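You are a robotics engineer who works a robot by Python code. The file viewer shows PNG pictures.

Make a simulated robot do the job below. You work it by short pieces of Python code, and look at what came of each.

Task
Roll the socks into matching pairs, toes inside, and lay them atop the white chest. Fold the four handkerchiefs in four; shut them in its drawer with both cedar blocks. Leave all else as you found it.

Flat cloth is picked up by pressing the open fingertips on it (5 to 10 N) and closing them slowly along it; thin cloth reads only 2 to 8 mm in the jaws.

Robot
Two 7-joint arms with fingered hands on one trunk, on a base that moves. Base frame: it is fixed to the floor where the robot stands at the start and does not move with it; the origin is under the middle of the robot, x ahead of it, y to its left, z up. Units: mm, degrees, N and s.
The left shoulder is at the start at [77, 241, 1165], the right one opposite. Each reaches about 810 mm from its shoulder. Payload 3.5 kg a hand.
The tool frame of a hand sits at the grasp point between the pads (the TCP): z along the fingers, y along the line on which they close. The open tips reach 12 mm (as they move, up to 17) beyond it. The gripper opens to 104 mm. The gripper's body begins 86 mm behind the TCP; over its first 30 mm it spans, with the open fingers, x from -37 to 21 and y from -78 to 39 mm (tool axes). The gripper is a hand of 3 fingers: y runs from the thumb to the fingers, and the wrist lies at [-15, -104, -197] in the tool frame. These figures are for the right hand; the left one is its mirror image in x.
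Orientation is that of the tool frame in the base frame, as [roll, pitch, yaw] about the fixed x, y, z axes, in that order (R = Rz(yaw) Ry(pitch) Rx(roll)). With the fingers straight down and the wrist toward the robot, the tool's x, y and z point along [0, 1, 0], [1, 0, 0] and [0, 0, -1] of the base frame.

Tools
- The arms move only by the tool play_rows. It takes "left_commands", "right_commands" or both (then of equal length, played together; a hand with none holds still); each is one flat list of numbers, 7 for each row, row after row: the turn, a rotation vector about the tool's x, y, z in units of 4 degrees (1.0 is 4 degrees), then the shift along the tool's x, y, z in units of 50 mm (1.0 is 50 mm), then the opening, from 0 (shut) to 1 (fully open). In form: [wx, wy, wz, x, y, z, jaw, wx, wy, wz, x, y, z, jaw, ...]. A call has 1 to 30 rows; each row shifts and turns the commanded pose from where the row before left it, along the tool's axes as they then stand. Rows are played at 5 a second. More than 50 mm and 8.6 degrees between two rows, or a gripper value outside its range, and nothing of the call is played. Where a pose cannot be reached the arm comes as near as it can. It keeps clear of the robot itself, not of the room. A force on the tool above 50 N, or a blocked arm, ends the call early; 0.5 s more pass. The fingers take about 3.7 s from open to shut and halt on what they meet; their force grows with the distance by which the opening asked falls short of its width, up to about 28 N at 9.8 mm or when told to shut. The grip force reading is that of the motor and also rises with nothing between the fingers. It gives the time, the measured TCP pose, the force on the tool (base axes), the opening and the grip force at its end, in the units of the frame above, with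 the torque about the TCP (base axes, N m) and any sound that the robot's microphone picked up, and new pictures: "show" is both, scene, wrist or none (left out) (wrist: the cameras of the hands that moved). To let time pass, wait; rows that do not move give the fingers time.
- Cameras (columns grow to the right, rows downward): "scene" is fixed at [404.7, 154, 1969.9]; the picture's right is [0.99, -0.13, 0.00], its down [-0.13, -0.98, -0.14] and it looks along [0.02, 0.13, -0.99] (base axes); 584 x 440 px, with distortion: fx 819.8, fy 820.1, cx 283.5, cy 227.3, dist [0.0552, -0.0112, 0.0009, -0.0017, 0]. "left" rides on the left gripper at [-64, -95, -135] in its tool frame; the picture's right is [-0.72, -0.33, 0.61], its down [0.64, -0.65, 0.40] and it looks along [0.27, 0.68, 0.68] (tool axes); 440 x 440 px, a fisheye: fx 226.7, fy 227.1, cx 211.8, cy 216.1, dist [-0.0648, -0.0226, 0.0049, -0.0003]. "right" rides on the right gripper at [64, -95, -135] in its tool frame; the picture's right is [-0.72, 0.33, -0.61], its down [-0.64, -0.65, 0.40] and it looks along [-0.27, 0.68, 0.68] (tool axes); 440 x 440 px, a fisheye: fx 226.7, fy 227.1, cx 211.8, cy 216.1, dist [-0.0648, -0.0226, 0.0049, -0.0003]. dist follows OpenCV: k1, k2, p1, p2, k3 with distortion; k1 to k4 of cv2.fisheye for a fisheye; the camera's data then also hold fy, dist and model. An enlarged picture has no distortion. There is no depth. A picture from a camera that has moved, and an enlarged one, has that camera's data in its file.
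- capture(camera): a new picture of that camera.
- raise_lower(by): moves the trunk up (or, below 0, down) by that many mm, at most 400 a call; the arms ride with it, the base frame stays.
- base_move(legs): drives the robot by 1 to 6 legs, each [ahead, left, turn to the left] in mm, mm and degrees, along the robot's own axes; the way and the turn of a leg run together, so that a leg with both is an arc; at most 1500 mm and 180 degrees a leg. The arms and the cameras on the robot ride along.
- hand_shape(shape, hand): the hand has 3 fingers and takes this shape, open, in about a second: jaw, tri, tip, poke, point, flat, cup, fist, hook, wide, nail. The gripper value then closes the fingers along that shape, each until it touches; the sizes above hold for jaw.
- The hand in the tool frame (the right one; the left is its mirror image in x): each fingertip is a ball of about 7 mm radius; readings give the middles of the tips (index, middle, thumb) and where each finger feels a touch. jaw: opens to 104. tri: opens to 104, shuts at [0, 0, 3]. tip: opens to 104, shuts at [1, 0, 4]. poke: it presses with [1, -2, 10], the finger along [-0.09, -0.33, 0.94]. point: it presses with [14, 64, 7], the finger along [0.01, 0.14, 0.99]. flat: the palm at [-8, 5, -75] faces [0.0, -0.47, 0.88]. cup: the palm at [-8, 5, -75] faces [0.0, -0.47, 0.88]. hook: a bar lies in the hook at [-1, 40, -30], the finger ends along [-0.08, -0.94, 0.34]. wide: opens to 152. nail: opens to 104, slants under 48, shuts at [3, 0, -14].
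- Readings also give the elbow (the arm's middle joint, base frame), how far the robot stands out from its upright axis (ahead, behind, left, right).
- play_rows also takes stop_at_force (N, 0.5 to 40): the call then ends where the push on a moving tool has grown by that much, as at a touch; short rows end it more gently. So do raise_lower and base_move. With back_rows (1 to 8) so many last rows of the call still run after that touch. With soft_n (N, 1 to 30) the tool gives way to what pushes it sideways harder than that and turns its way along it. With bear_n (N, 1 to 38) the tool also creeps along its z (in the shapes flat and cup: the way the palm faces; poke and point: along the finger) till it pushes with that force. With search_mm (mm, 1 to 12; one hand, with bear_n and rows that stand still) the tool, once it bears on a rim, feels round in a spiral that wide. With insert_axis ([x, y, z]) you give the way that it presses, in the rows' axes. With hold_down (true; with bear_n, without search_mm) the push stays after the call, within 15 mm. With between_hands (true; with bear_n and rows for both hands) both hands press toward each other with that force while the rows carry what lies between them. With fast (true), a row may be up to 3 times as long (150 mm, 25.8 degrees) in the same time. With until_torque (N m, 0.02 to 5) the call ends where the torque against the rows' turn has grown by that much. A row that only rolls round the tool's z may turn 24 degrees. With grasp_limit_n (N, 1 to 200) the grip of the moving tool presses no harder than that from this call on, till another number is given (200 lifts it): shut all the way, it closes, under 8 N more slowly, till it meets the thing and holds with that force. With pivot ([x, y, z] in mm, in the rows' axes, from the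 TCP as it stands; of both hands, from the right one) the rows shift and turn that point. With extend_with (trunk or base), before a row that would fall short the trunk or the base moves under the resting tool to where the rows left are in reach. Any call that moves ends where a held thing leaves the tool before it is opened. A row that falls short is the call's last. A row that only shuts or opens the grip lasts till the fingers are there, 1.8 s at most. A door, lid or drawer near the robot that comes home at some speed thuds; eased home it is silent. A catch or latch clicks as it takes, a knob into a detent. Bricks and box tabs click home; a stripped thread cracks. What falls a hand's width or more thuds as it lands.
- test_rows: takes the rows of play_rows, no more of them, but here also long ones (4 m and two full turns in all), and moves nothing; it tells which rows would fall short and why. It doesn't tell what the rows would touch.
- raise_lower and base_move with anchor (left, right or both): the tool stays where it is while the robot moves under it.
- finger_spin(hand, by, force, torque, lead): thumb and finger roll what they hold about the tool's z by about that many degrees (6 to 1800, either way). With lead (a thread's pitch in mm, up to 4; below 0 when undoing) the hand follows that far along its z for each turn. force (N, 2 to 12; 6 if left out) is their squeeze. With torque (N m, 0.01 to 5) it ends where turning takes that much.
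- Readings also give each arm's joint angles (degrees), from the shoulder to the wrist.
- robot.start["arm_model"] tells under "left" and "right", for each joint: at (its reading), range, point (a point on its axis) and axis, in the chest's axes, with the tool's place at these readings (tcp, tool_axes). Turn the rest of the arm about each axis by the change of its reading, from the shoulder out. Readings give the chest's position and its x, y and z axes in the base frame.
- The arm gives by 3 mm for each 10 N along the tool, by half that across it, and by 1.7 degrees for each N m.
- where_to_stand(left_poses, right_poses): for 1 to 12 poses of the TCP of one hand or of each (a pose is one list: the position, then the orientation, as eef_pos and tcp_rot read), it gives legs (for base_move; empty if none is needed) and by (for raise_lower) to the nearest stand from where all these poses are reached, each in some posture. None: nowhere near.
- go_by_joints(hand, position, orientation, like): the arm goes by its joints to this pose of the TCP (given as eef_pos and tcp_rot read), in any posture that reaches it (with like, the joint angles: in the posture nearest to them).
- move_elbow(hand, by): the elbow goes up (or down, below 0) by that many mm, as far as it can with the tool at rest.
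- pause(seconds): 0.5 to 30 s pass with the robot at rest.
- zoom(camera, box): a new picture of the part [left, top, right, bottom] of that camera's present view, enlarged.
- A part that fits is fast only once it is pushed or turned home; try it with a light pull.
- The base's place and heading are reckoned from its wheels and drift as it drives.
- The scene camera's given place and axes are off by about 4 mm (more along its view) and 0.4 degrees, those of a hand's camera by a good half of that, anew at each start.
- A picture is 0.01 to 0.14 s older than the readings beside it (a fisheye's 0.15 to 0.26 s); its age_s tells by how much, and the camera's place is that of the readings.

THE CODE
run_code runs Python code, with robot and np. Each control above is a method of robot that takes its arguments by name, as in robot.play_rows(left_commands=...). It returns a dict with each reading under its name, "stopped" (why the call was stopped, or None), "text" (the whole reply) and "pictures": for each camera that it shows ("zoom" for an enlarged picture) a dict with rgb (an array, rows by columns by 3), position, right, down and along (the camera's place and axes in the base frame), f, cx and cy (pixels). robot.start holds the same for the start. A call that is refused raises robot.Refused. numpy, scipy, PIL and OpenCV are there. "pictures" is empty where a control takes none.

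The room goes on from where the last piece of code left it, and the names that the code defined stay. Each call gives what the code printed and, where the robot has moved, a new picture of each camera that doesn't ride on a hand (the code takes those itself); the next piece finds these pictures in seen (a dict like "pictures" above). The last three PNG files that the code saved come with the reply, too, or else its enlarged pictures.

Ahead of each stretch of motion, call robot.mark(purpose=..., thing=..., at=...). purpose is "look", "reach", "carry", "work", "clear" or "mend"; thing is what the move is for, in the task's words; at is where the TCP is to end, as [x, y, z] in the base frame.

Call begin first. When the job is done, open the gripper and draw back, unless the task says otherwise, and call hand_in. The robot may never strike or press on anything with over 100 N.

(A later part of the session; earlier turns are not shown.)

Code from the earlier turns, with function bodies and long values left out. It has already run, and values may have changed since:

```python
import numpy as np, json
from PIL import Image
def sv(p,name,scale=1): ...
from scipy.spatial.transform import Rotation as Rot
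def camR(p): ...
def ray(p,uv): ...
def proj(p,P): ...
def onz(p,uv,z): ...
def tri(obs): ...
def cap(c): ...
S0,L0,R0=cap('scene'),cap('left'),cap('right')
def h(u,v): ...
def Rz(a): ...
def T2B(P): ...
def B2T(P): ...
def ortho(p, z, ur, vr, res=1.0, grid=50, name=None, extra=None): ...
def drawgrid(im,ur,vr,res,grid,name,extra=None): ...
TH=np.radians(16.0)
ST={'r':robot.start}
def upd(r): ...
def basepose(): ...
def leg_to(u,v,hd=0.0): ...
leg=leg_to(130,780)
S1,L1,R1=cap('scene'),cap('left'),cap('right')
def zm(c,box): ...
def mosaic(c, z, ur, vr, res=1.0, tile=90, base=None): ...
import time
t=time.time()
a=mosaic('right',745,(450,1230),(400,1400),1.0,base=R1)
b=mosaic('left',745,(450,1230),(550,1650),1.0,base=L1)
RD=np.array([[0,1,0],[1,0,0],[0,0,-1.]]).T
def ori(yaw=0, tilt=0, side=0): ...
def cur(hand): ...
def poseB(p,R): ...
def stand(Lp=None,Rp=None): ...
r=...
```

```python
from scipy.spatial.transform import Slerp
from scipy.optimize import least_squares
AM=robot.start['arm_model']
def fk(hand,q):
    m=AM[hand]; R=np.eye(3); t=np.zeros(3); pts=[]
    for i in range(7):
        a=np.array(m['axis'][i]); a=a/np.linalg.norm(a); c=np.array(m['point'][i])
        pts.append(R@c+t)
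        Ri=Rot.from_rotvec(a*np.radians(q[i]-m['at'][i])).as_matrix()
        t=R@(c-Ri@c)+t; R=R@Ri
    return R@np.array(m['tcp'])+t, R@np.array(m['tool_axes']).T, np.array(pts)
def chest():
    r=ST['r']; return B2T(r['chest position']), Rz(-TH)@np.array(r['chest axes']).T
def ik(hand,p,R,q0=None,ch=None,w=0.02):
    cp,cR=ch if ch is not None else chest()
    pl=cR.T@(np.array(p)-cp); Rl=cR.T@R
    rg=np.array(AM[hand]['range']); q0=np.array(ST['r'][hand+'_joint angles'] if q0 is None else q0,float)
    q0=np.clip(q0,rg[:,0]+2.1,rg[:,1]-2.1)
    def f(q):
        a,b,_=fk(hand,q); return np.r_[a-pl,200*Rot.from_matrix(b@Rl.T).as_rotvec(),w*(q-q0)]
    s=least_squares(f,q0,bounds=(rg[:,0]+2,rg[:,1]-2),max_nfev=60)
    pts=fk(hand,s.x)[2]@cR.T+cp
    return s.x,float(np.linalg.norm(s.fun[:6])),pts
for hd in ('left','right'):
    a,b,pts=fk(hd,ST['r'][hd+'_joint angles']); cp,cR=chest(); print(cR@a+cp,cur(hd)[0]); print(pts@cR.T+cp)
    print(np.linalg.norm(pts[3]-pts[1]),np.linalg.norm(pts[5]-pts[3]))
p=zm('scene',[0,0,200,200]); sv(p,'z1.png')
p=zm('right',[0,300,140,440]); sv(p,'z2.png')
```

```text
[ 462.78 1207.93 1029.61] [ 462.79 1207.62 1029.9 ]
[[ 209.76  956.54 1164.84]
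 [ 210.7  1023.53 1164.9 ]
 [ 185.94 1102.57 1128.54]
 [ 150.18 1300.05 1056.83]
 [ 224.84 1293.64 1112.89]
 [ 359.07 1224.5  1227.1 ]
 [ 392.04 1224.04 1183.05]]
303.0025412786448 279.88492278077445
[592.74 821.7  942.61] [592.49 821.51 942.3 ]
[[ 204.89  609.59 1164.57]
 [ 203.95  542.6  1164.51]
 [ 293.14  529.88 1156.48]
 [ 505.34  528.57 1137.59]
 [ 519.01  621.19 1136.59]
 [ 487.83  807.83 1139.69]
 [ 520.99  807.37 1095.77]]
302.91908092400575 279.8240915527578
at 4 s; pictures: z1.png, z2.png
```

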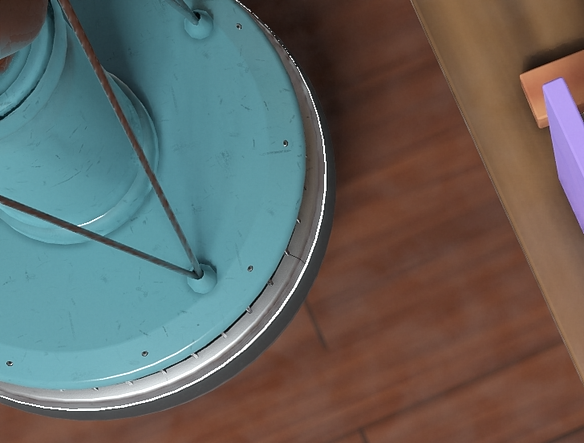

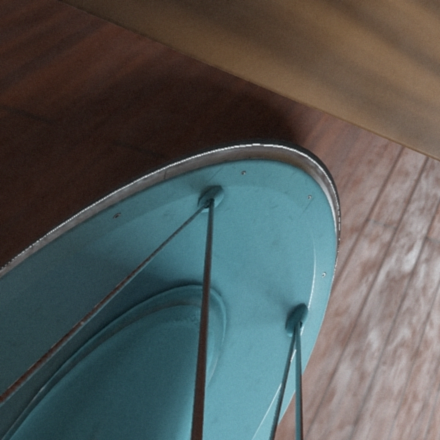

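```python
from scipy.interpolate import PchipInterpolator
JAW={'left':1.0,'right':1.0}
def plan(W,step=40,rstep=7.5,jstep=0.12,ease=True,minrows=1,start=None):
    # W: {hand:[(p,R,jaw),...]} same count per hand; None keeps the last value. returns {hand:[(p,R,jaw) per row]}
    K={}
    for hd,w in W.items():
        p,R=cur(hd) if start is None else start[hd][:2]; j=JAW[hd] if start is None else start[hd][2]; k=[(np.array(p,float),R,j)]
        for a,b,c in w:
            p=p if a is None else np.array(a,float); R=R if b is None else b; j=j if c is None else c; k.append((p,R,j))
        K[hd]=k
    n=len(next(iter(K.values()))); cost=np.zeros(n-1)
    for k in K.values():
        for i in range(n-1):
            cost[i]=max(cost[i],np.linalg.norm(k[i+1][0]-k[i][0])/step,np.degrees(Rot.from_matrix(k[i][1].T@k[i+1][1]).magnitude())/rstep,abs(k[i+1][2]-k[i][2])/jstep,1e-3)
    s=np.r_[0,np.cumsum(cost)]; N=max(minrows,int(np.ceil(s[-1]*(1.15 if ease else 1)-1e-6)))
    while True:
        t=np.linspace(0,1,N+1)
        if ease and N>3: t=0.6*t+0.4*(0.5-0.5*np.cos(np.pi*t))
        t=np.clip(t*s[-1],0,s[-1]); out={}; ok=True
        for hd,k in K.items():
            P=PchipInterpolator(s,np.array([x[0] for x in k]))(t); Rs=Slerp(s,Rot.from_matrix([x[1] for x in k]))(t); J=np.interp(t,s,[x[2] for x in k])
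            if np.linalg.norm(np.diff(P,axis=0),axis=1).max()>49 or np.degrees((Rs[:-1].inv()*Rs[1:]).magnitude()).max()>8.4: ok=False
            out[hd]=[(P[i],Rs[i].as_matrix(),float(J[i])) for i in range(1,N+1)]
        if ok: return out
        N+=1
def rows_of(hd,seq,start=None):
    p,R=cur(hd) if start is None else start; rows=[]
    for a,b,j in seq:
        w=np.degrees(Rot.from_matrix(R.T@b).as_rotvec())/4; d=R.T@(a-p)/50
        rows+= [*map(float,w),*map(float,d),float(np.clip(j,0,1))]; p,R=a,b
    return rows
def test(PL):
    return robot.test_rows(**{hd+'_commands':rows_of(hd,s[:30]) for hd,s in PL.items()})['text']
def angs(R):
    M=R@RD.T; e=Rot.from_matrix(M).as_euler('ZXY',degrees=True); return np.array([e[0],-e[2],e[1]])
def rep(hands=('left','right')):
    r=ST['r']
    for hd in hands:
        p,R=cur(hd); print(hd,'p',p.round(1),'yaw/tilt/side',angs(R).round(1),'F',B2T(r[hd+'_force']).round(1),'w',r[hd+'_width'],'grip',r[hd+'_finger_force'],'tips',r[hd+'_fingertips'],'q',r[hd+'_joint angles'],'elb',B2T(r[hd+'_elbow']).round(0))
    print('t',r['clock'],'stopped',r['stopped'],[ (k,r[k]) for k in r if 'touch' in k or 'sound' in k or 'heard' in k])
def play(PL,quiet=False,**kw):
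    N=len(next(iter(PL.values()))); i=0; nch=int(np.ceil(N/30)); ch=int(np.ceil(N/nch))
    while i<N:
        r=upd(robot.play_rows(**{hd+'_commands':rows_of(hd,s[i:i+ch]) for hd,s in PL.items()},**kw))
        for hd,s in PL.items(): JAW[hd]=s[min(i+ch,N)-1][2]
        i+=ch
        if r['stopped']: break
    if not quiet: rep(list(PL))
    return r
def go(L=None,R=None,step=40,rstep=7.5,jstep=0.12,ease=True,minrows=1,**kw):
    W={}
    if L: W['left']=L
    if R: W['right']=R
    return play(plan(W,step,rstep,jstep,ease,minrows),**kw)
def mark(purpose,thing,p): robot.mark(purpose=purpose,thing=thing,at=[float(x) for x in T2B(p)])
def simik(hd,seq,ch=None,q0=None,every=3):
    q=q0
    for i,(p,R,j) in enumerate(seq):
        q,e,pts=ik(hd,p,R,q,ch)
        if i%every==0 or i==len(seq)-1: print(i,p.round(0),'err',round(e,1),'q',q.round(0),'elb',pts[3].round(0),'wr',pts[5].round(0))
    return q
PL=plan({'left':[([775,925,1020],ori(-55),0.7)],'right':[([775,625,1020],ori(55),0.7)]})
print(len(PL['left']),test(PL))
ql=simik('left',PL['left']); qr=simik('right',PL['right'])
cp,cR=chest()
for du,dz in ((70,-150),(100,-150),(120,-100),(120,-150)):
  ch=(cp+[du,0,dz],cR)
  for hd,q,v,y in (('left',ql,925,-55),('right',qr,625,55)):
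    for u in (895,610):
        q2,e,pts=ik(hd,[u,v,755],ori(y),q,ch); print(du,dz,hd,u,round(e,1),q2.round(0),pts[3].round(0))
```

```text
13 left hand would fall short: row 13 (row 13: joint 1, 2 at its end (1 is at the shoulder); short by 10.0 mm and 1.0 degrees; another posture of the arm reaches the last pose; with extend_with the robot looks for a place from which the rows are in reach)
right hand would fall short: row 10, 11, 12, 13 (row 10: joint 7 at its end (1 is at the shoulder); short by 7.0 mm and 2.0 degrees; another posture of the arm reaches the last pose; with extend_with the robot looks for a place from which the rows are in reach)
left fingertips at the last pose, as now bent (base frame): [[531.0, 1062.0, 1017.0], [542.0, 1075.0, 1016.0], [444.0, 1141.0, 1018.0]]
right fingertips at the last pose, as now bent (base frame): [[586.0, 872.0, 1017.0], [602.0, 868.0, 1016.0], [554.0, 759.0, 1018.0]]
0 [ 479. 1193. 1029.] err 0.0 q [-26.  64.  66. 139.  80. -90.  22.] elb [ 163. 1308. 1071.] wr [ 376. 1215. 1227.]
3 [ 547. 1131. 1027.] err 0.0 q [-29.  85.  53. 132.  82. -70.  26.] elb [ 227. 1326. 1153.] wr [ 451. 1173. 1225.]
6 [ 634. 1053. 1024.] err 0.0 q [-41. 113.  54. 116.  93. -49.  18.] elb [ 332. 1291. 1240.] wr [ 551. 1119. 1222.]
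9 [ 716.  978. 1022.] err 0.0 q [-56. 133.  64.  91. 110. -45.  -6.] elb [ 424. 1222. 1248.] wr [ 653. 1063. 1219.]
12 [ 775.  925. 1020.] err 15.5 q [-64. 145.  70.  74. 120. -47. -25.] elb [ 467. 1171. 1232.] wr [ 708. 1029. 1213.]
0 [602. 811. 946.] err 0.0 q [  95.   10.  -90.  108. -131.   94.  -86.] elb [ 504.  512. 1141.] wr [ 498.  792. 1144.]
3 [642. 768. 963.] err 0.0 q [  96.   22.  -88.  108. -127.   80. -107.] elb [ 493.  453. 1151.] wr [ 544.  728. 1161.]
6 [692. 714. 985.] err 0.0 q [  97.   32.  -84.   99. -114.   66. -139.] elb [ 474.  405. 1158.] wr [ 609.  649. 1182.]
9 [ 741.  662. 1005.] err 10.9 q [ 108.   35.  -96.   86.  -90.   52. -170.] elb [ 463.  390. 1201.] wr [ 665.  585. 1201.]
12 [ 775.  625. 1020.] err 60.3 q [ 117.   36. -109.   88.  -90.   42. -170.] elb [ 451.  382. 1234.] wr [ 659.  567. 1204.]
70 -150 left 895 70.6 [-64. 145.  50.  79. 134. -20. -37.] [ 537. 1175. 1072.]
70 -150 left 610 0.0 [-64. 123.  56. 132.  64. -36.  32.] [ 465. 1261. 1053.]
70 -150 right 895 68.5 [ 111.   26. -128.   75.  -90.   20. -170.] [ 552.  429. 1056.]
70 -150 right 610 0.0 [ 109.   60. -115.  131. -111.   39. -158.] [ 442.  291. 1031.]
100 -150 left 895 50.5 [-64. 145.  50.  81. 132. -22. -34.] [ 567. 1175. 1072.]
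100 -150 left 610 0.0 [-64. 120.  55. 139.  57. -38.  38.] [ 484. 1270. 1049.]
100 -150 right 895 57.8 [ 113.   29. -128.   81.  -90.   21. -170.] [ 574.  415. 1062.]
100 -150 right 610 0.0 [ 107.   64. -114.  137. -117.   41. -153.] [ 458.  282. 1025.]
120 -100 left 895 58.1 [-64. 145.  43.  86. 134. -14. -36.] [ 586. 1177. 1120.]
120 -100 left 610 11.6 [-47. 145.  15. 138. 162.  25. -62.] [ 558. 1187. 1180.]
120 -100 right 895 48.1 [ 110.   27. -134.   81.  -90.   14. -170.] [ 599.  421. 1098.]
120 -100 right 610 0.0 [  95.   64. -113.  138. -132.   40. -147.] [ 474.  281. 1041.]
120 -150 left 895 37.5 [-64. 145.  50.  82. 130. -23. -31.] [ 587. 1175. 1072.]
120 -150 left 610 2.9 [-64. 119.  55. 142.  55. -40.  40.] [ 498. 1274. 1047.]
120 -150 right 895 50.9 [ 114.   30. -128.   85.  -90.   21. -170.] [ 589.  405. 1066.]
120 -150 right 610 0.0 [ 106.   66. -114.  141. -120.   43. -150.] [ 468.  276. 1021.]
at 4 s; pictures: scene
```

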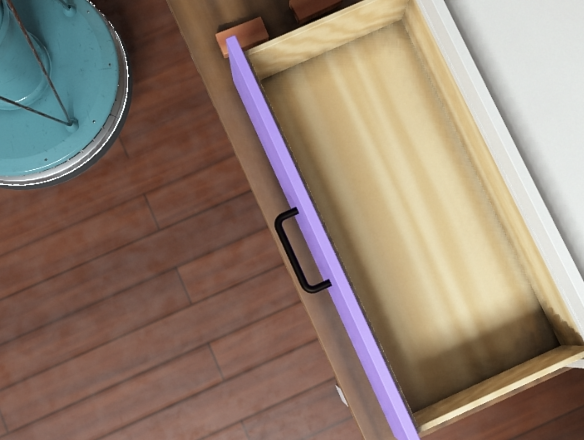

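```python
rng=np.random.default_rng(0)
def margin(hd,q):
    rg=np.array(AM[hd]['range']); return np.minimum(q-rg[:,0],rg[:,1]-q)
def sols(hd,p,R,ch=None,n=40):
    rg=np.array(AM[hd]['range']); out=[]
    for i in range(n):
        q,e,pts=ik(hd,p,R,rng.uniform(rg[:,0],rg[:,1]),ch,w=0.002)
        if e<1: out.append((q,pts))
    return sorted(out,key=lambda x:(np.sign(x[0][5]),x[1][3][2]))
ch=(cp+[100,0,-120],cR)
for hd,v,y in (('left',925,-55),('right',625,55)):
    print(hd)
    for q,pts in sols(hd,[895,v,755],ori(y),ch): print(q.round(0),'elb',pts[3].round(0),'m',margin(hd,q).min().round(0))
```

```text
left
[ 67.  12. -26.  53.  53. -76. -41.] elb [ 576. 1070.  907.] m 35.0
[ 67.  12. -27.  53.  54. -76. -41.] elb [ 576. 1072.  907.] m 35.0
[ 69.  16. -36.  53.  62. -72. -38.] elb [ 578. 1087.  918.] m 39.0
[ 81.  24. -69.  53.  89. -58. -34.] elb [ 586. 1119.  964.] m 47.0
[ 81.  24. -70.  53.  89. -58. -34.] elb [ 587. 1120.  964.] m 47.0
[ 87.  26. -84.  53. 101. -52. -35.] elb [ 591. 1124.  987.] m 49.0
[106. -19. 132.  53. -80. -62. -98.] elb [ 602.  941. 1061.] m 4.0
[110. -15. 145.  53. -91. -56. -98.] elb [ 605.  958. 1077.] m 2.0
[  65.   -5.   12.   53. -162.   87.  123.] elb [574. 997. 897.] m 2.0
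[  67.   14.  -29.   53. -124.   75.  140.] elb [ 577. 1077.  910.] m 32.0
[  72.   19.  -45.   53. -111.   68.  143.] elb [ 580. 1099.  929.] m 29.0
[  74.   21.  -51.   53. -106.   66.  144.] elb [ 581. 1105.  936.] m 28.0
[ 79.  24. -64.  53. -95.  60. 146.] elb [ 585. 1117.  956.] m 26.0
[104. -21. 125.  53. 106.  66.  83.] elb [ 600.  933. 1051.] m 2.0
[ 107.   19. -133.   53.  -24.   35.  126.] elb [ 603. 1100. 1063.] m 14.0
[109. -17. 140.  53.  93.  59.  82.] elb [ 604.  951. 1071.] m 6.0
[110. -15. 144.  53.  90.  57.  82.] elb [ 604.  955. 1076.] m 3.0
[ 110.   16. -145.   53.   -6.   34.  117.] elb [ 606. 1085. 1077.] m 2.0
right
[ 66.   1.  -0.  49.  31. -84. -53.] elb [572. 536. 903.] m 24.0
[ 66.   4.  -8.  49.  38. -82. -50.] elb [572. 523. 905.] m 27.0
[ 69.  13. -29.  49.  57. -75. -44.] elb [573. 487. 917.] m 36.0
[ 70.  14. -34.  49.  61. -73. -42.] elb [574. 481. 922.] m 37.0
[ 73.  18. -46.  49.  71. -68. -40.] elb [576. 467. 934.] m 41.0
[ 75.  19. -52.  49.  76. -66. -39.] elb [577. 460. 942.] m 42.0
[ 76.  20. -55.  49.  79. -64. -39.] elb [578. 457. 947.] m 43.0
[  94.   24. -101.   49.  119.  -47.  -43.] elb [ 588.  444. 1012.] m 45.0
[ 76. -19.  53.  49. 162.  87. 104.] elb [580. 613. 943.] m 2.0
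[ 76. -19.  53.  49. 162.  87. 104.] elb [580. 613. 943.] m 2.0
[ 77. -19.  56.  49. 159.  86. 102.] elb [581. 617. 948.] m 4.0
[  77.   20.  -56.   49. -100.   64.  141.] elb [578. 456. 948.] m 31.0
[ 78.  21. -59.  49. -98.  63. 141.] elb [578. 454. 951.] m 31.0
[ 80. -21.  64.  49. 152.  85.  99.] elb [583. 623. 959.] m 2.0
[ 84.  23. -76.  49. -83.  56. 141.] elb [582. 445. 976.] m 31.0
[ 85.  24. -78.  49. -82.  55. 141.] elb [583. 444. 978.] m 31.0
[ 89.  24. -88.  49. -73.  51. 140.] elb [585. 442. 994.] m 32.0
[  99.   22. -114.   49.  -46.   43.  133.] elb [ 592.  449. 1031.] m 33.0
[101. -20. 119.  49. 109.  68.  85.] elb [ 597.  620. 1039.] m 3.0
[ 102.   21. -123.   49.  -36.   40.  129.] elb [ 594.  455. 1043.] m 24.0
[ 103.   20. -125.   49.  -33.   40.  128.] elb [ 594.  457. 1046.] m 22.0
[107. -16. 137.  49.  93.  61.  83.] elb [ 600.  603. 1062.] m 7.0
[107. -16. 138.  49.  93.  60.  83.] elb [ 600.  602. 1063.] m 7.0
at 4 s; pictures: none, as the robot has not moved
```

```python
qn=np.array([81,28,-70,60,89,-58,-34.])
tg={'left':([785,925,935],ori(-55)),'right':([785,625,935],ori(55))}
QT={}
for hd in tg:
    q,e,pts=ik(hd,*tg[hd],qn); QT[hd]=q; print(hd,q.round(0),e,pts[3].round(0))
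    q0=np.array(ST['r'][hd+'_joint angles']); cp,cR=chest()
    for t in np.linspace(0,1,9):
        a,b,pts=fk(hd,q0+(q-q0)*t); print('  ',(cR@a+cp).round(0),'elb',(cR@pts[3]+cp).round(0),'wr',(cR@pts[5]+cp).round(0))
```

```text
left [ 86.  28. -70.  62.  89. -63. -27.] 0.0018243910953393053 [ 485. 1139. 1110.]
   [ 463. 1208. 1030.] elb [ 150. 1300. 1057.] wr [ 359. 1224. 1227.]
   [ 500. 1194. 1001.] elb [ 177. 1288. 1021.] wr [ 398. 1257. 1190.]
   [ 545. 1163.  975.] elb [ 216. 1272.  992.] wr [ 449. 1268. 1147.]
   [ 592. 1116.  953.] elb [ 264. 1254.  975.] wr [ 509. 1252. 1110.]
   [ 637. 1056.  939.] elb [ 317. 1233.  973.] wr [ 572. 1213. 1085.]
   [675. 995. 931.] elb [ 370. 1210.  987.] wr [ 630. 1158. 1077.]
   [708. 945. 925.] elb [ 418. 1186. 1016.] wr [ 676. 1100. 1083.]
   [742. 918. 923.] elb [ 458. 1162. 1058.] wr [ 711. 1050. 1101.]
   [785. 925. 935.] elb [ 485. 1139. 1110.] wr [ 737. 1019. 1132.]
right [ 86.  27. -69.  58.  90. -64. -31.] 0.0013925658767565562 [ 479.  427. 1111.]
   [593. 822. 943.] elb [ 505.  529. 1138.] wr [ 488.  808. 1140.]
   [529. 877. 937.] elb [ 504.  516. 1134.] wr [ 530.  794. 1144.]
   [ 508.  938. 1009.] elb [ 502.  503. 1130.] wr [ 570.  774. 1148.]
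   [ 574.  965. 1117.] elb [ 500.  490. 1126.] wr [ 609.  746. 1150.]
   [ 709.  924. 1189.] elb [ 497.  477. 1123.] wr [ 645.  713. 1150.]
   [ 842.  821. 1176.] elb [ 493.  464. 1120.] wr [ 676.  674. 1148.]
   [ 904.  707. 1087.] elb [ 489.  452. 1117.] wr [ 703.  630. 1145.]
   [874. 637. 984.] elb [ 484.  439. 1114.] wr [ 723.  582. 1139.]
   [785. 625. 935.] elb [ 479.  427. 1111.] wr [ 737.  531. 1132.]
at 4 s; pictures: none, as the robot has not moved
```

```python
def gbj(hd,p,R,like):
    P=poseB(p,R); r=upd(robot.go_by_joints(hand=hd,position=P[:3],orientation=P[3:],like=[float(x) for x in like])); rep([hd]); return r
mark('reach','yellow sock',tg['right'][0]); gbj('right',*tg['right'],QT['right'])
mark('reach','yellow sock',tg['left'][0]); gbj('left',*tg['left'],QT['left'])
L2,R2=cap('left'),cap('right'); sv(L2,'left.png',2); sv(R2,'right.png',2)
print(ST['r']['text'])
```

```text
right p [784.9 625.7 934.8] yaw/tilt/side [55.2  0.1  0.1] F [-0.2 -0.2 -0.1] w 103.9 grip 0.1 tips [[6.1, 57.9, 3.1], [-11.6, 59.7, 4.1], [0.0, -58.6, 2.0]] q [84.6, 26.4, -65.9, 58.2, 88.0, -65.1, -31.2] elb [ 478.  430. 1105.]
t 9.5 stopped None []
left p [784.6 925.6 935.4] yaw/tilt/side [-54.9  -0.1  -0.3] F [-0.2 -0.   0.4] w 103.6 grip 0.0 tips [[-5.7, 58.4, 2.6], [10.9, 59.1, 3.3], [-0.5, -59.0, 1.9]] q [85.3, 27.9, -68.3, 61.4, 88.0, -63.6, -26.8] elb [ 486. 1138. 1108.]
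t 13.6 stopped None []
clock: 13.6
left_eef_pos: [499.1, 1106.0, 935.4]
left_tcp_rot: [-179.9, 0.3, 51.1]
left_force: [-0.2, -0.1, 0.4]
left_wrist_torque: [0.06, -0.03, 0.03]
left_width: 103.6
left_finger_force: 0.0
left_shape: jaw
left_fingertips: [[-5.7, 58.4, 2.6], [10.9, 59.1, 3.3], [-0.5, -59.0, 1.9]]
left_joint angles: [85.3, 27.9, -68.3, 61.4, 88.0, -63.6, -26.8]
left_elbow: [153.0, 1228.0, 1108.0]
right_eef_pos: [582.1, 817.7, 935.2]
right_tcp_rot: [179.9, 0.0, 161.2]
right_force: [0.1, 0.7, -0.2]
right_wrist_torque: [-0.09, 0.02, 0.01]
right_width: 103.9
right_finger_force: 0.1
right_shape: jaw
right_fingertips: [[6.1, 57.9, 3.1], [-11.6, 59.7, 4.1], [0.0, -58.6, 2.0]]
right_joint angles: [84.7, 26.5, -65.9, 58.4, 88.0, -65.1, -31.2]
right_elbow: [342.0, 544.0, 1105.0]
trunk travel left (down, up): [-262.0, 492.0]
robot x, y, heading: [-92.7, 793.7, 15.1]
stands out: [720.0, 240.0, 430.0, 430.0]
chest position: [-35.8, 806.0, 1167.5]
chest axes: [[0.9525, 0.2588, -0.1602], [-0.2622, 0.965, -0.0001], [0.1546, 0.0421, 0.9871]]
at 14 s; pictures: scene, left.png, right.png
```

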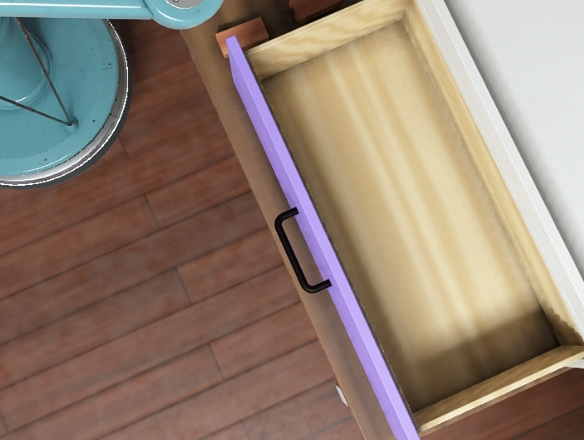

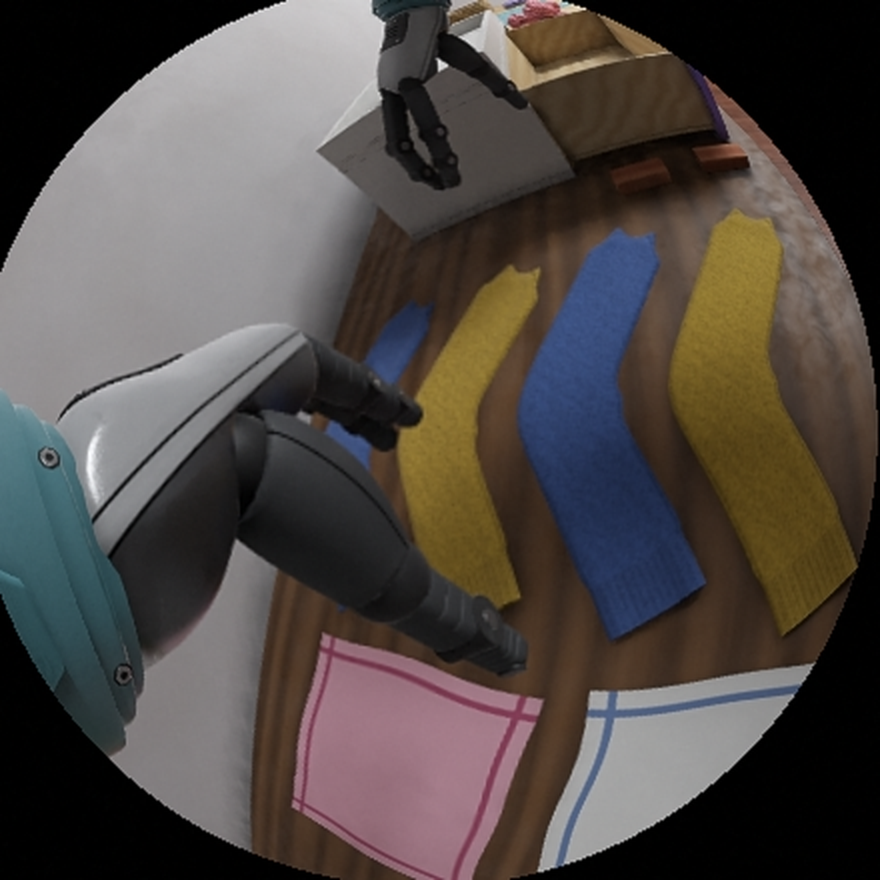

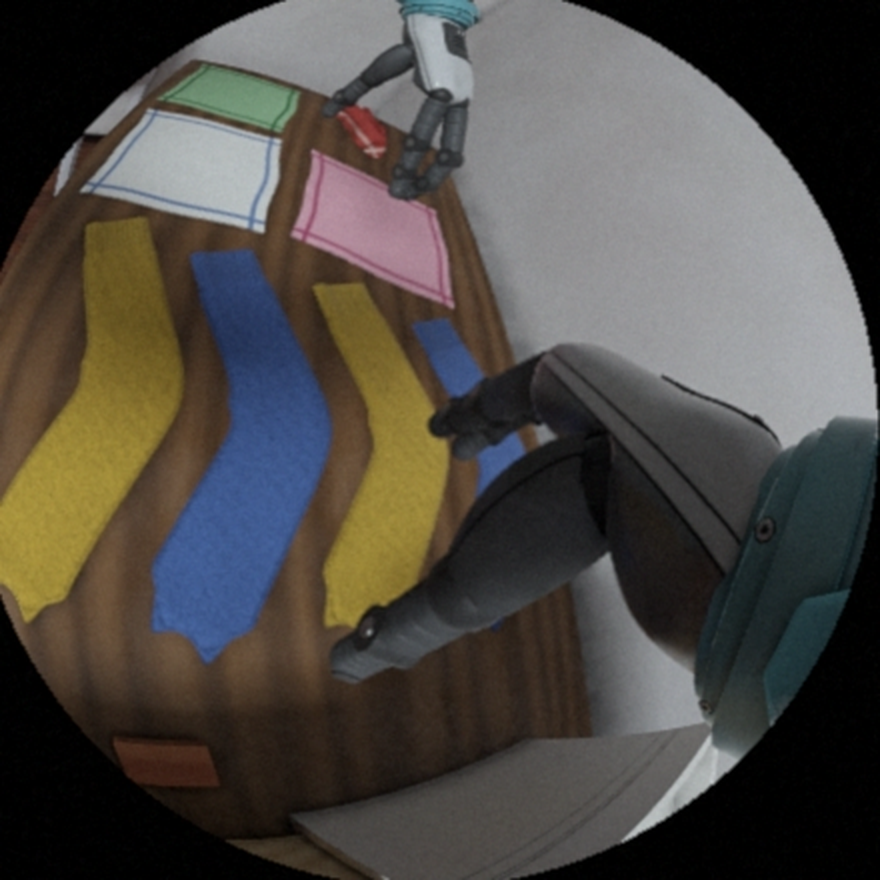

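```python
ur,vr=(480,1180),(420,1120)
a=mosaic('right',745,ur,vr,1.0,base=R2,tile=110); b=mosaic('left',745,ur,vr,1.0,base=L2,tile=110)
drawgrid(a,ur,vr,1.0,50,'o1.png'); drawgrid(b,ur,vr,1.0,50,'o2.png')
Image.fromarray(np.hstack([np.array(Image.open('o1.png')),np.array(Image.open('o2.png'))])).save('o1.png')
def zat(c,P,rad,p0=None):
    p0=p0 or cap(c); P=T2B(P); uv=proj(p0,P)[0]; s=max(12,p0['f']*rad/np.linalg.norm(P-p0['position']))
    s=min(s,200); W=p0['rgb'].shape[1]; H=p0['rgb'].shape[0]
    cx=np.clip(uv[0],s,W-s); cy=np.clip(uv[1],s,H-s)
    return zm(c,[cx-s,cy-s,cx+s,cy+s])
def row(ps,name,scale=1.0):
    H=max(p['rgb'].shape[0] for p in ps)
    im=np.hstack([np.pad(p['rgb'],((0,H-p['rgb'].shape[0]),(0,0),(0,0))) for p in ps]); I=Image.fromarray(im)
    if scale!=1: I=I.resize((int(I.width*scale),int(I.height*scale)),Image.LANCZOS)
    I.save(name)
row([zat('right',[740,610,745],70),zat('left',[740,940,745],70),zat('right',[930,1490,760],160)],'o2.png')
```

```text
at 14 s; pictures: o1.png, o2.png
```

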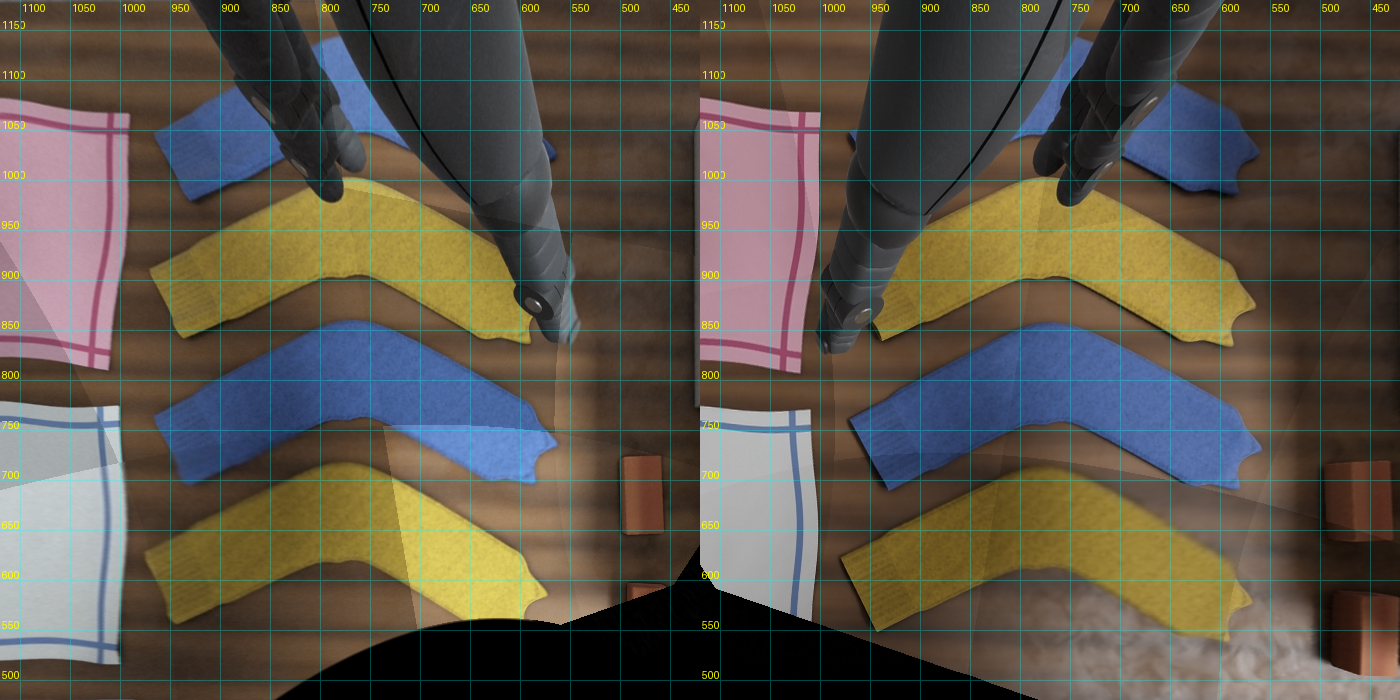

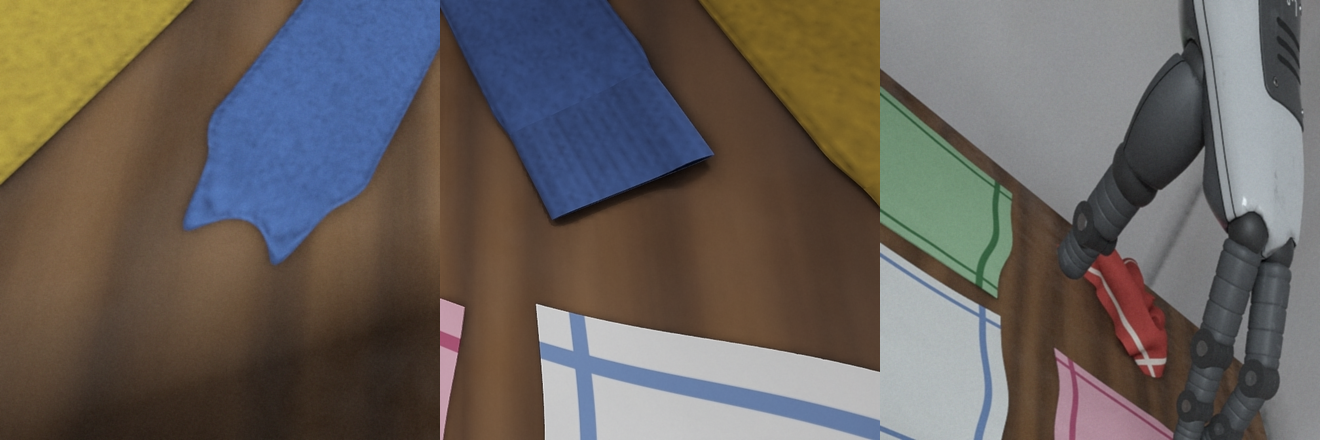

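```python
def drive(u,v,hd=0.0,**kw):
    r=upd(robot.base_move(legs=[leg_to(u,v,hd)],**kw)); b=basepose(); print('base',B2T([b[0],b[1],0])[:2],b[2]-np.degrees(TH),'stopped',r['stopped']); return r
def lift(by,**kw):
    r=upd(robot.raise_lower(by=float(by),**kw)); print('chest',chest()[0],r['chest axes'][0],r['stopped']); return r
gL=np.array([893,917,745.]); gR=np.array([883,622,745.])
mark('reach','yellow sock',gR+[0,0,25])
drive(235,788,0); lift(-100); rep()
go(L=[(gL+[0,0,35],ori(-60),0.42)],R=[(gR+[0,0,35],ori(60),0.42)],step=25)
row([zat('left',gL,70),zat('right',gR,70)],'o1.png',1.3)
```

```text
base [233.02 781.44] -0.09999999999999964 stopped None
chest [ 329.19  784.14 1067.7 ] [0.927, 0.2666, -0.2637] None
left p [887.1 933.5 836.4] yaw/tilt/side [-54.    0.2   0. ] F [-0.1  0.5  0.4] w 103.6 grip 0.0 tips [[-5.7, 58.4, 2.6], [10.9, 59.1, 3.3], [-0.5, -59.0, 1.9]] q [75.2, 26.7, -41.5, 77.0, 67.5, -78.0, -21.6] elb [ 600. 1143.  942.]
right p [891.4 634.2 836.2] yaw/tilt/side [56.   0.3 -0.1] F [-0.2 -0.2  0. ] w 103.9 grip 0.2 tips [[6.1, 57.9, 3.1], [-11.6, 59.7, 4.1], [0.0, -58.6, 2.0]] q [75.4, 25.3, -39.9, 74.4, 67.6, -79.1, -25.6] elb [603. 431. 941.]
t 16.9 stopped None []
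left p [892.  923.2 794.2] yaw/tilt/side [-58.6   0.1  -0.3] F [0.  0.1 0.2] w 24.1 grip 26.4 tips [[-5.9, 10.2, 0.0], [10.6, 18.5, 1.0], [-2.3, -0.3, -4.9]] q [73.1, 23.7, -42.6, 70.5, 68.5, -74.6, -30.4] elb [ 601. 1129.  929.]
right p [888.3 638.6 809.4] yaw/tilt/side [59.2 -0.1 -0.5] F [ 0.  -0.2  0. ] w 23.1 grip 26.4 tips [[5.3, 10.4, 0.5], [-11.3, 16.9, 0.7], [1.4, 0.0, -3.9]] q [73.0, 24.8, -40.4, 73.3, 67.9, -77.4, -30.0] elb [600. 434. 930.]
t 19.2 stopped stopped in row 6 (right hand): the arm was blocked (forearm on something outside); the commanded pose is now the measured one []
at 19 s; hardest press of base, trunk or arm so far: 54 N; pictures: scene, o1.png
```

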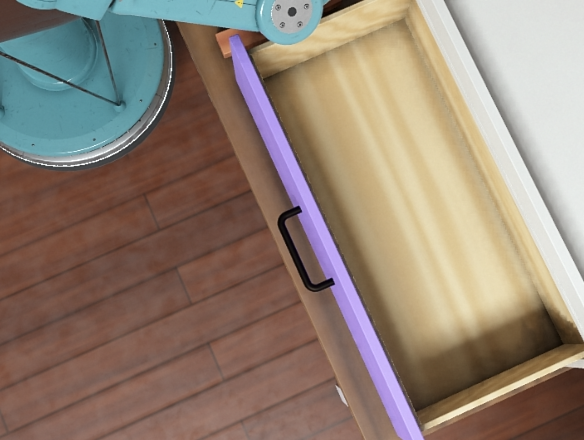

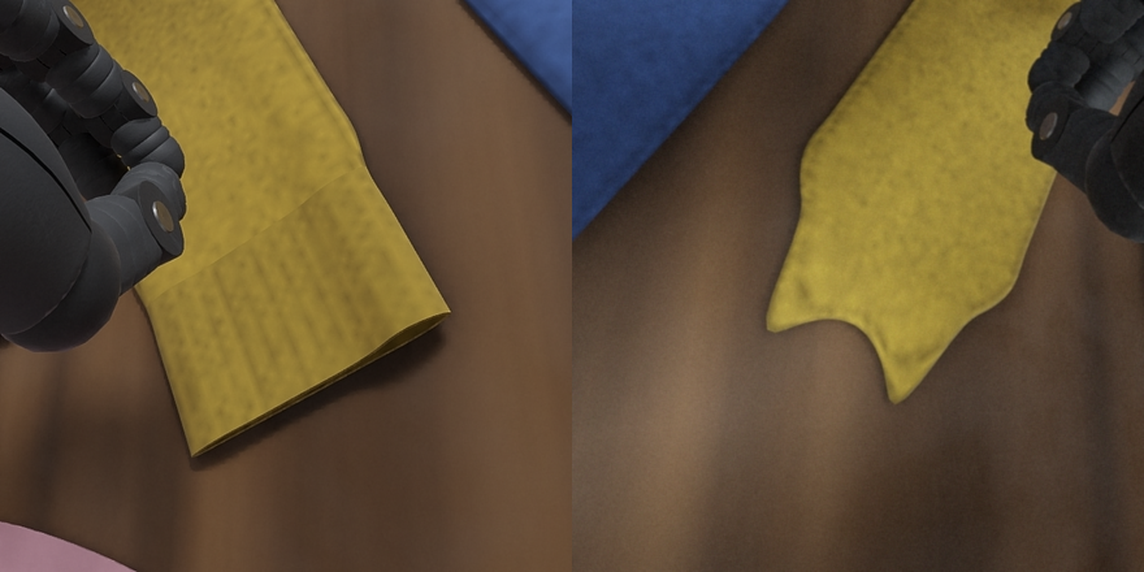

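```python
print(ST['r']['text'])
S2=cap('scene')
Image.fromarray(np.hstack([S0['rgb'],S2['rgb']])).save('o1.png')
row([cap('left'),cap('right')],'o2.png',1.5)
print(JAW)
```

```text
clock: 19.2
left_eef_pos: [603.0, 1133.3, 794.2]
left_tcp_rot: [179.9, 0.3, 47.4]
left_force: [0.0, 0.1, 0.2]
left_wrist_torque: [0.02, -0.01, 0.0]
left_width: 24.1
left_finger_force: 26.4
left_shape: jaw
left_fingertips: [[-5.9, 10.2, 0.0], [10.6, 18.5, 1.0], [-2.3, -0.3, -4.9]]
left_joint angles: [73.1, 23.7, -42.6, 70.5, 68.5, -74.6, -30.4]
left_elbow: [266.0, 1251.0, 929.0]
right_eef_pos: [677.9, 858.7, 809.4]
right_tcp_rot: [-179.9, 0.5, 165.2]
right_force: [0.1, -0.2, 0.0]
right_wrist_torque: [0.03, 0.01, -0.01]
right_width: 23.1
right_finger_force: 26.4
right_shape: jaw
right_fingertips: [[5.3, 10.4, 0.5], [-11.3, 16.9, 0.7], [1.4, 0.0, -3.9]]
right_joint angles: [73.0, 24.8, -40.4, 73.3, 67.9, -77.4, -30.0]
right_elbow: [457.0, 583.0, 930.0]
left joints allow a turn about the tool's z of: [40.0, -150.0]
right joints allow a turn about the tool's z of: [160.0, -40.0]
the right forearm leant on something, up to 55 N
trunk travel left (down, up): [-162.0, 593.0]
robot x, y, heading: [11.6, 818.6, 16.0]
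stands out: [710.0, 240.0, 420.0, 430.0]
chest position: [101.1, 845.2, 1067.5]
chest axes: [[0.9266, 0.2675, -0.2643], [-0.2774, 0.9608, -0.0001], [0.2539, 0.0734, 0.9644]]
hardest press of base, trunk or arm so far: 54 N
stops so far: 1
stopped in row 6 (right hand): the arm was blocked (forearm on something outside); the commanded pose is now the measured one
{'left': 0.42, 'right': 0.42}
at 20 s; hardest press of base, trunk or arm so far: 54 N; pictures: o1.png, o2.png
```

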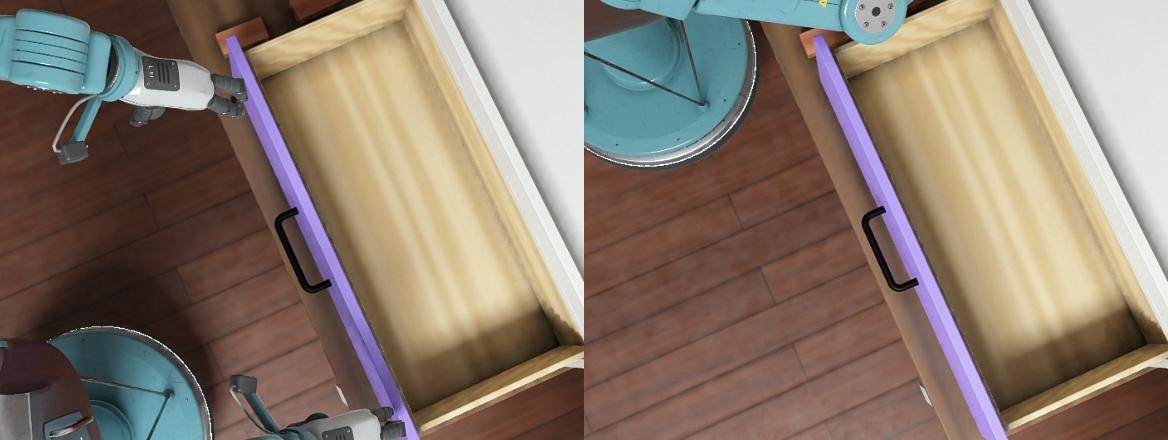

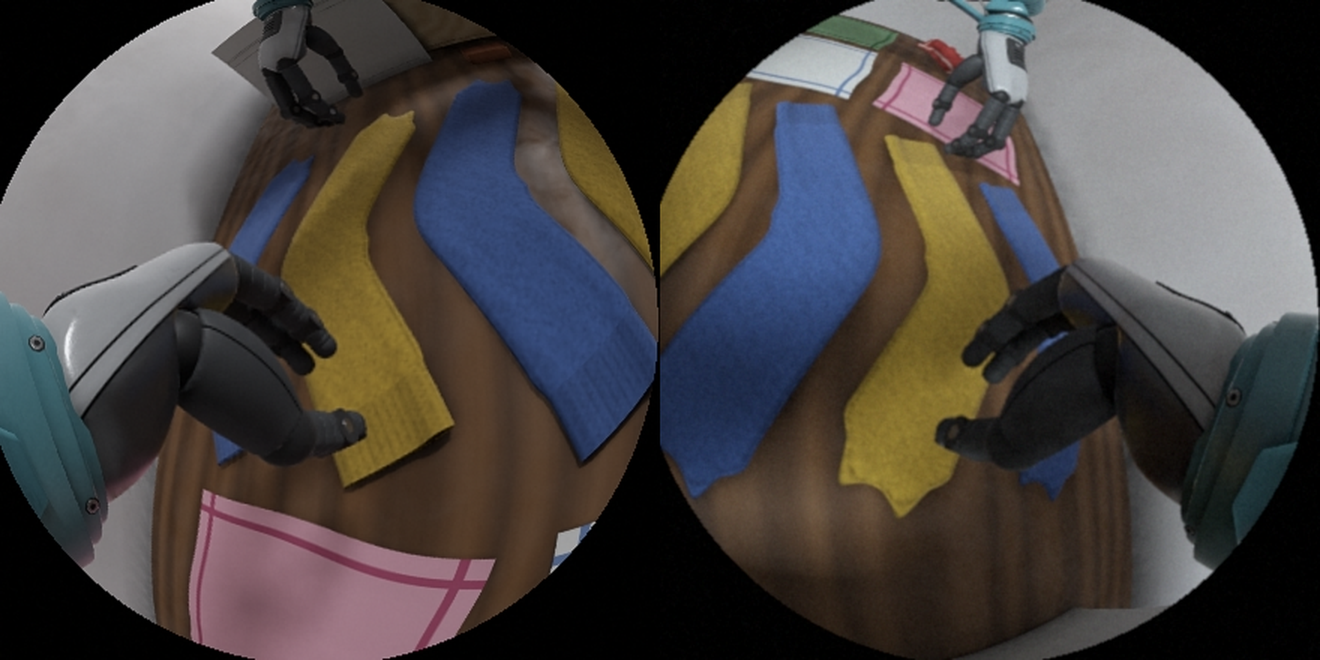

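```python
mark('mend','yellow sock',cur('right')[0])
r=upd(robot.move_elbow(hand='right',by=90)); rep(); print(r['text'])
```

```text
left p [891.2 923.1 794.4] yaw/tilt/side [-58.6   0.1  -0.3] F [-0.3  0.2  0.1] w 41.6 grip 0.0 tips [[-6.9, 28.5, 3.6], [11.8, 29.3, 3.6], [-0.7, -29.7, 3.0]] q [73.0, 23.7, -42.6, 70.5, 68.5, -74.5, -30.3] elb [ 600. 1129.  929.]
right p [888.6 639.8 810.8] yaw/tilt/side [59.2 -0.  -0.6] F [-0.1  0.2  0. ] w 43.0 grip 0.1 tips [[6.5, 29.6, 4.2], [-11.4, 28.9, 4.2], [0.4, -30.7, 3.5]] q [77.4, 28.5, -50.2, 73.2, 74.8, -71.8, -28.0] elb [602. 420. 950.]
t 20.9 stopped stopped (right hand): the arm was blocked; the commanded pose is now the measured one []
clock: 20.9
left_eef_pos: [602.2, 1133.0, 794.4]
left_tcp_rot: [179.9, 0.3, 47.4]
left_force: [-0.3, 0.1, 0.1]
left_wrist_torque: [0.02, -0.04, 0.0]
left_width: 41.6
left_finger_force: 0.0
left_shape: jaw
left_fingertips: [[-6.9, 28.5, 3.6], [11.8, 29.3, 3.6], [-0.7, -29.7, 3.0]]
left_joint angles: [73.0, 23.7, -42.6, 70.5, 68.5, -74.5, -30.3]
left_elbow: [265.0, 1251.0, 929.0]
right_eef_pos: [677.8, 859.9, 810.8]
right_tcp_rot: [-180.0, 0.6, 165.2]
right_force: [-0.2, 0.2, 0.0]
right_wrist_torque: [-0.04, -0.02, -0.02]
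right_width: 43.0
right_finger_force: 0.1
right_shape: jaw
right_fingertips: [[6.5, 29.6, 4.2], [-11.4, 28.9, 4.2], [0.4, -30.7, 3.5]]
right_joint angles: [77.4, 28.5, -50.2, 73.2, 74.8, -71.8, -28.0]
right_elbow: [463.0, 570.0, 950.0]
right hand out of reach, approached as far as the arm can: row 1
the right forearm leant on something, up to 14 N
trunk travel left (down, up): [-162.0, 592.0]
robot x, y, heading: [11.5, 818.7, 16.0]
stands out: [710.0, 240.0, 420.0, 440.0]
chest position: [100.4, 845.2, 1068.3]
chest axes: [[0.9268, 0.2677, -0.2632], [-0.2776, 0.9607, -0.0002], [0.2528, 0.0732, 0.9647]]
hardest press of base, trunk or arm so far: 54 N
stops so far: 2
stopped (right hand): the arm was blocked; the commanded pose is now the measured one
at 21 s; hardest press of base, trunk or arm so far: 54 N; pictures: scene
```

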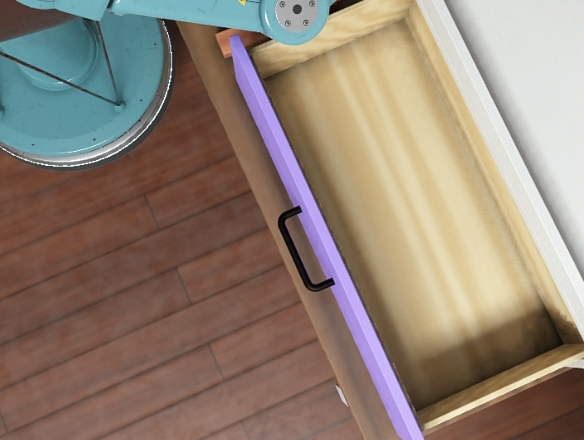

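```python
row([zat('left',[680,450,920],200),zm('scene',[200,0,400,150])],'o1.png',1.4)
q=np.array(ST['r']['right_joint angles']); a,b,pts=fk('right',q); cp,cR=chest(); print(pts@cR.T+cp)
S2=cap('scene')
for n,uv,z in [('drawer side top front',(246,51),896),('drawer side top back',(366,0),896),('purple top left',(231,37),902)]:
    print(n,B2T(onz(S0,[uv],z)))
print('chest back left top',B2T(onz(L2,[h(317,151)],968)),'bottom back',B2T(onz(L2,[h(415,240)],745)),'bottom front',B2T(onz(L2,[h(576,175)],745)), 'R2 bottom front',B2T(onz(R2,[h(293,816)],745)),B2T(onz(R2,[h(527,741)],745)))
```

```text
[[ 349.13  611.32 1063.07]
 [ 349.26  544.32 1063.08]
 [ 419.61  501.32 1025.89]
 [ 601.68  420.31  950.57]
 [ 691.02  446.98  959.05]
 [ 846.28  543.46 1008.04]
 [ 863.59  571.67  964.09]]
drawer side top front [[541.62 413.32 896.  ]]
drawer side top back [[720.83 413.44 896.  ]]
purple top left [[530.22 437.34 902.  ]]
chest back left top [[1069.63  394.8   968.  ]] bottom back [[1056.09  413.17  745.  ]] bottom front [[770.33 413.08 745.  ]] R2 bottom front [[775.83 423.04 745.  ]] [[1049.33  423.19  745.  ]]
at 21 s; hardest press of base, trunk or arm so far: 54 N; pictures: o1.png
```

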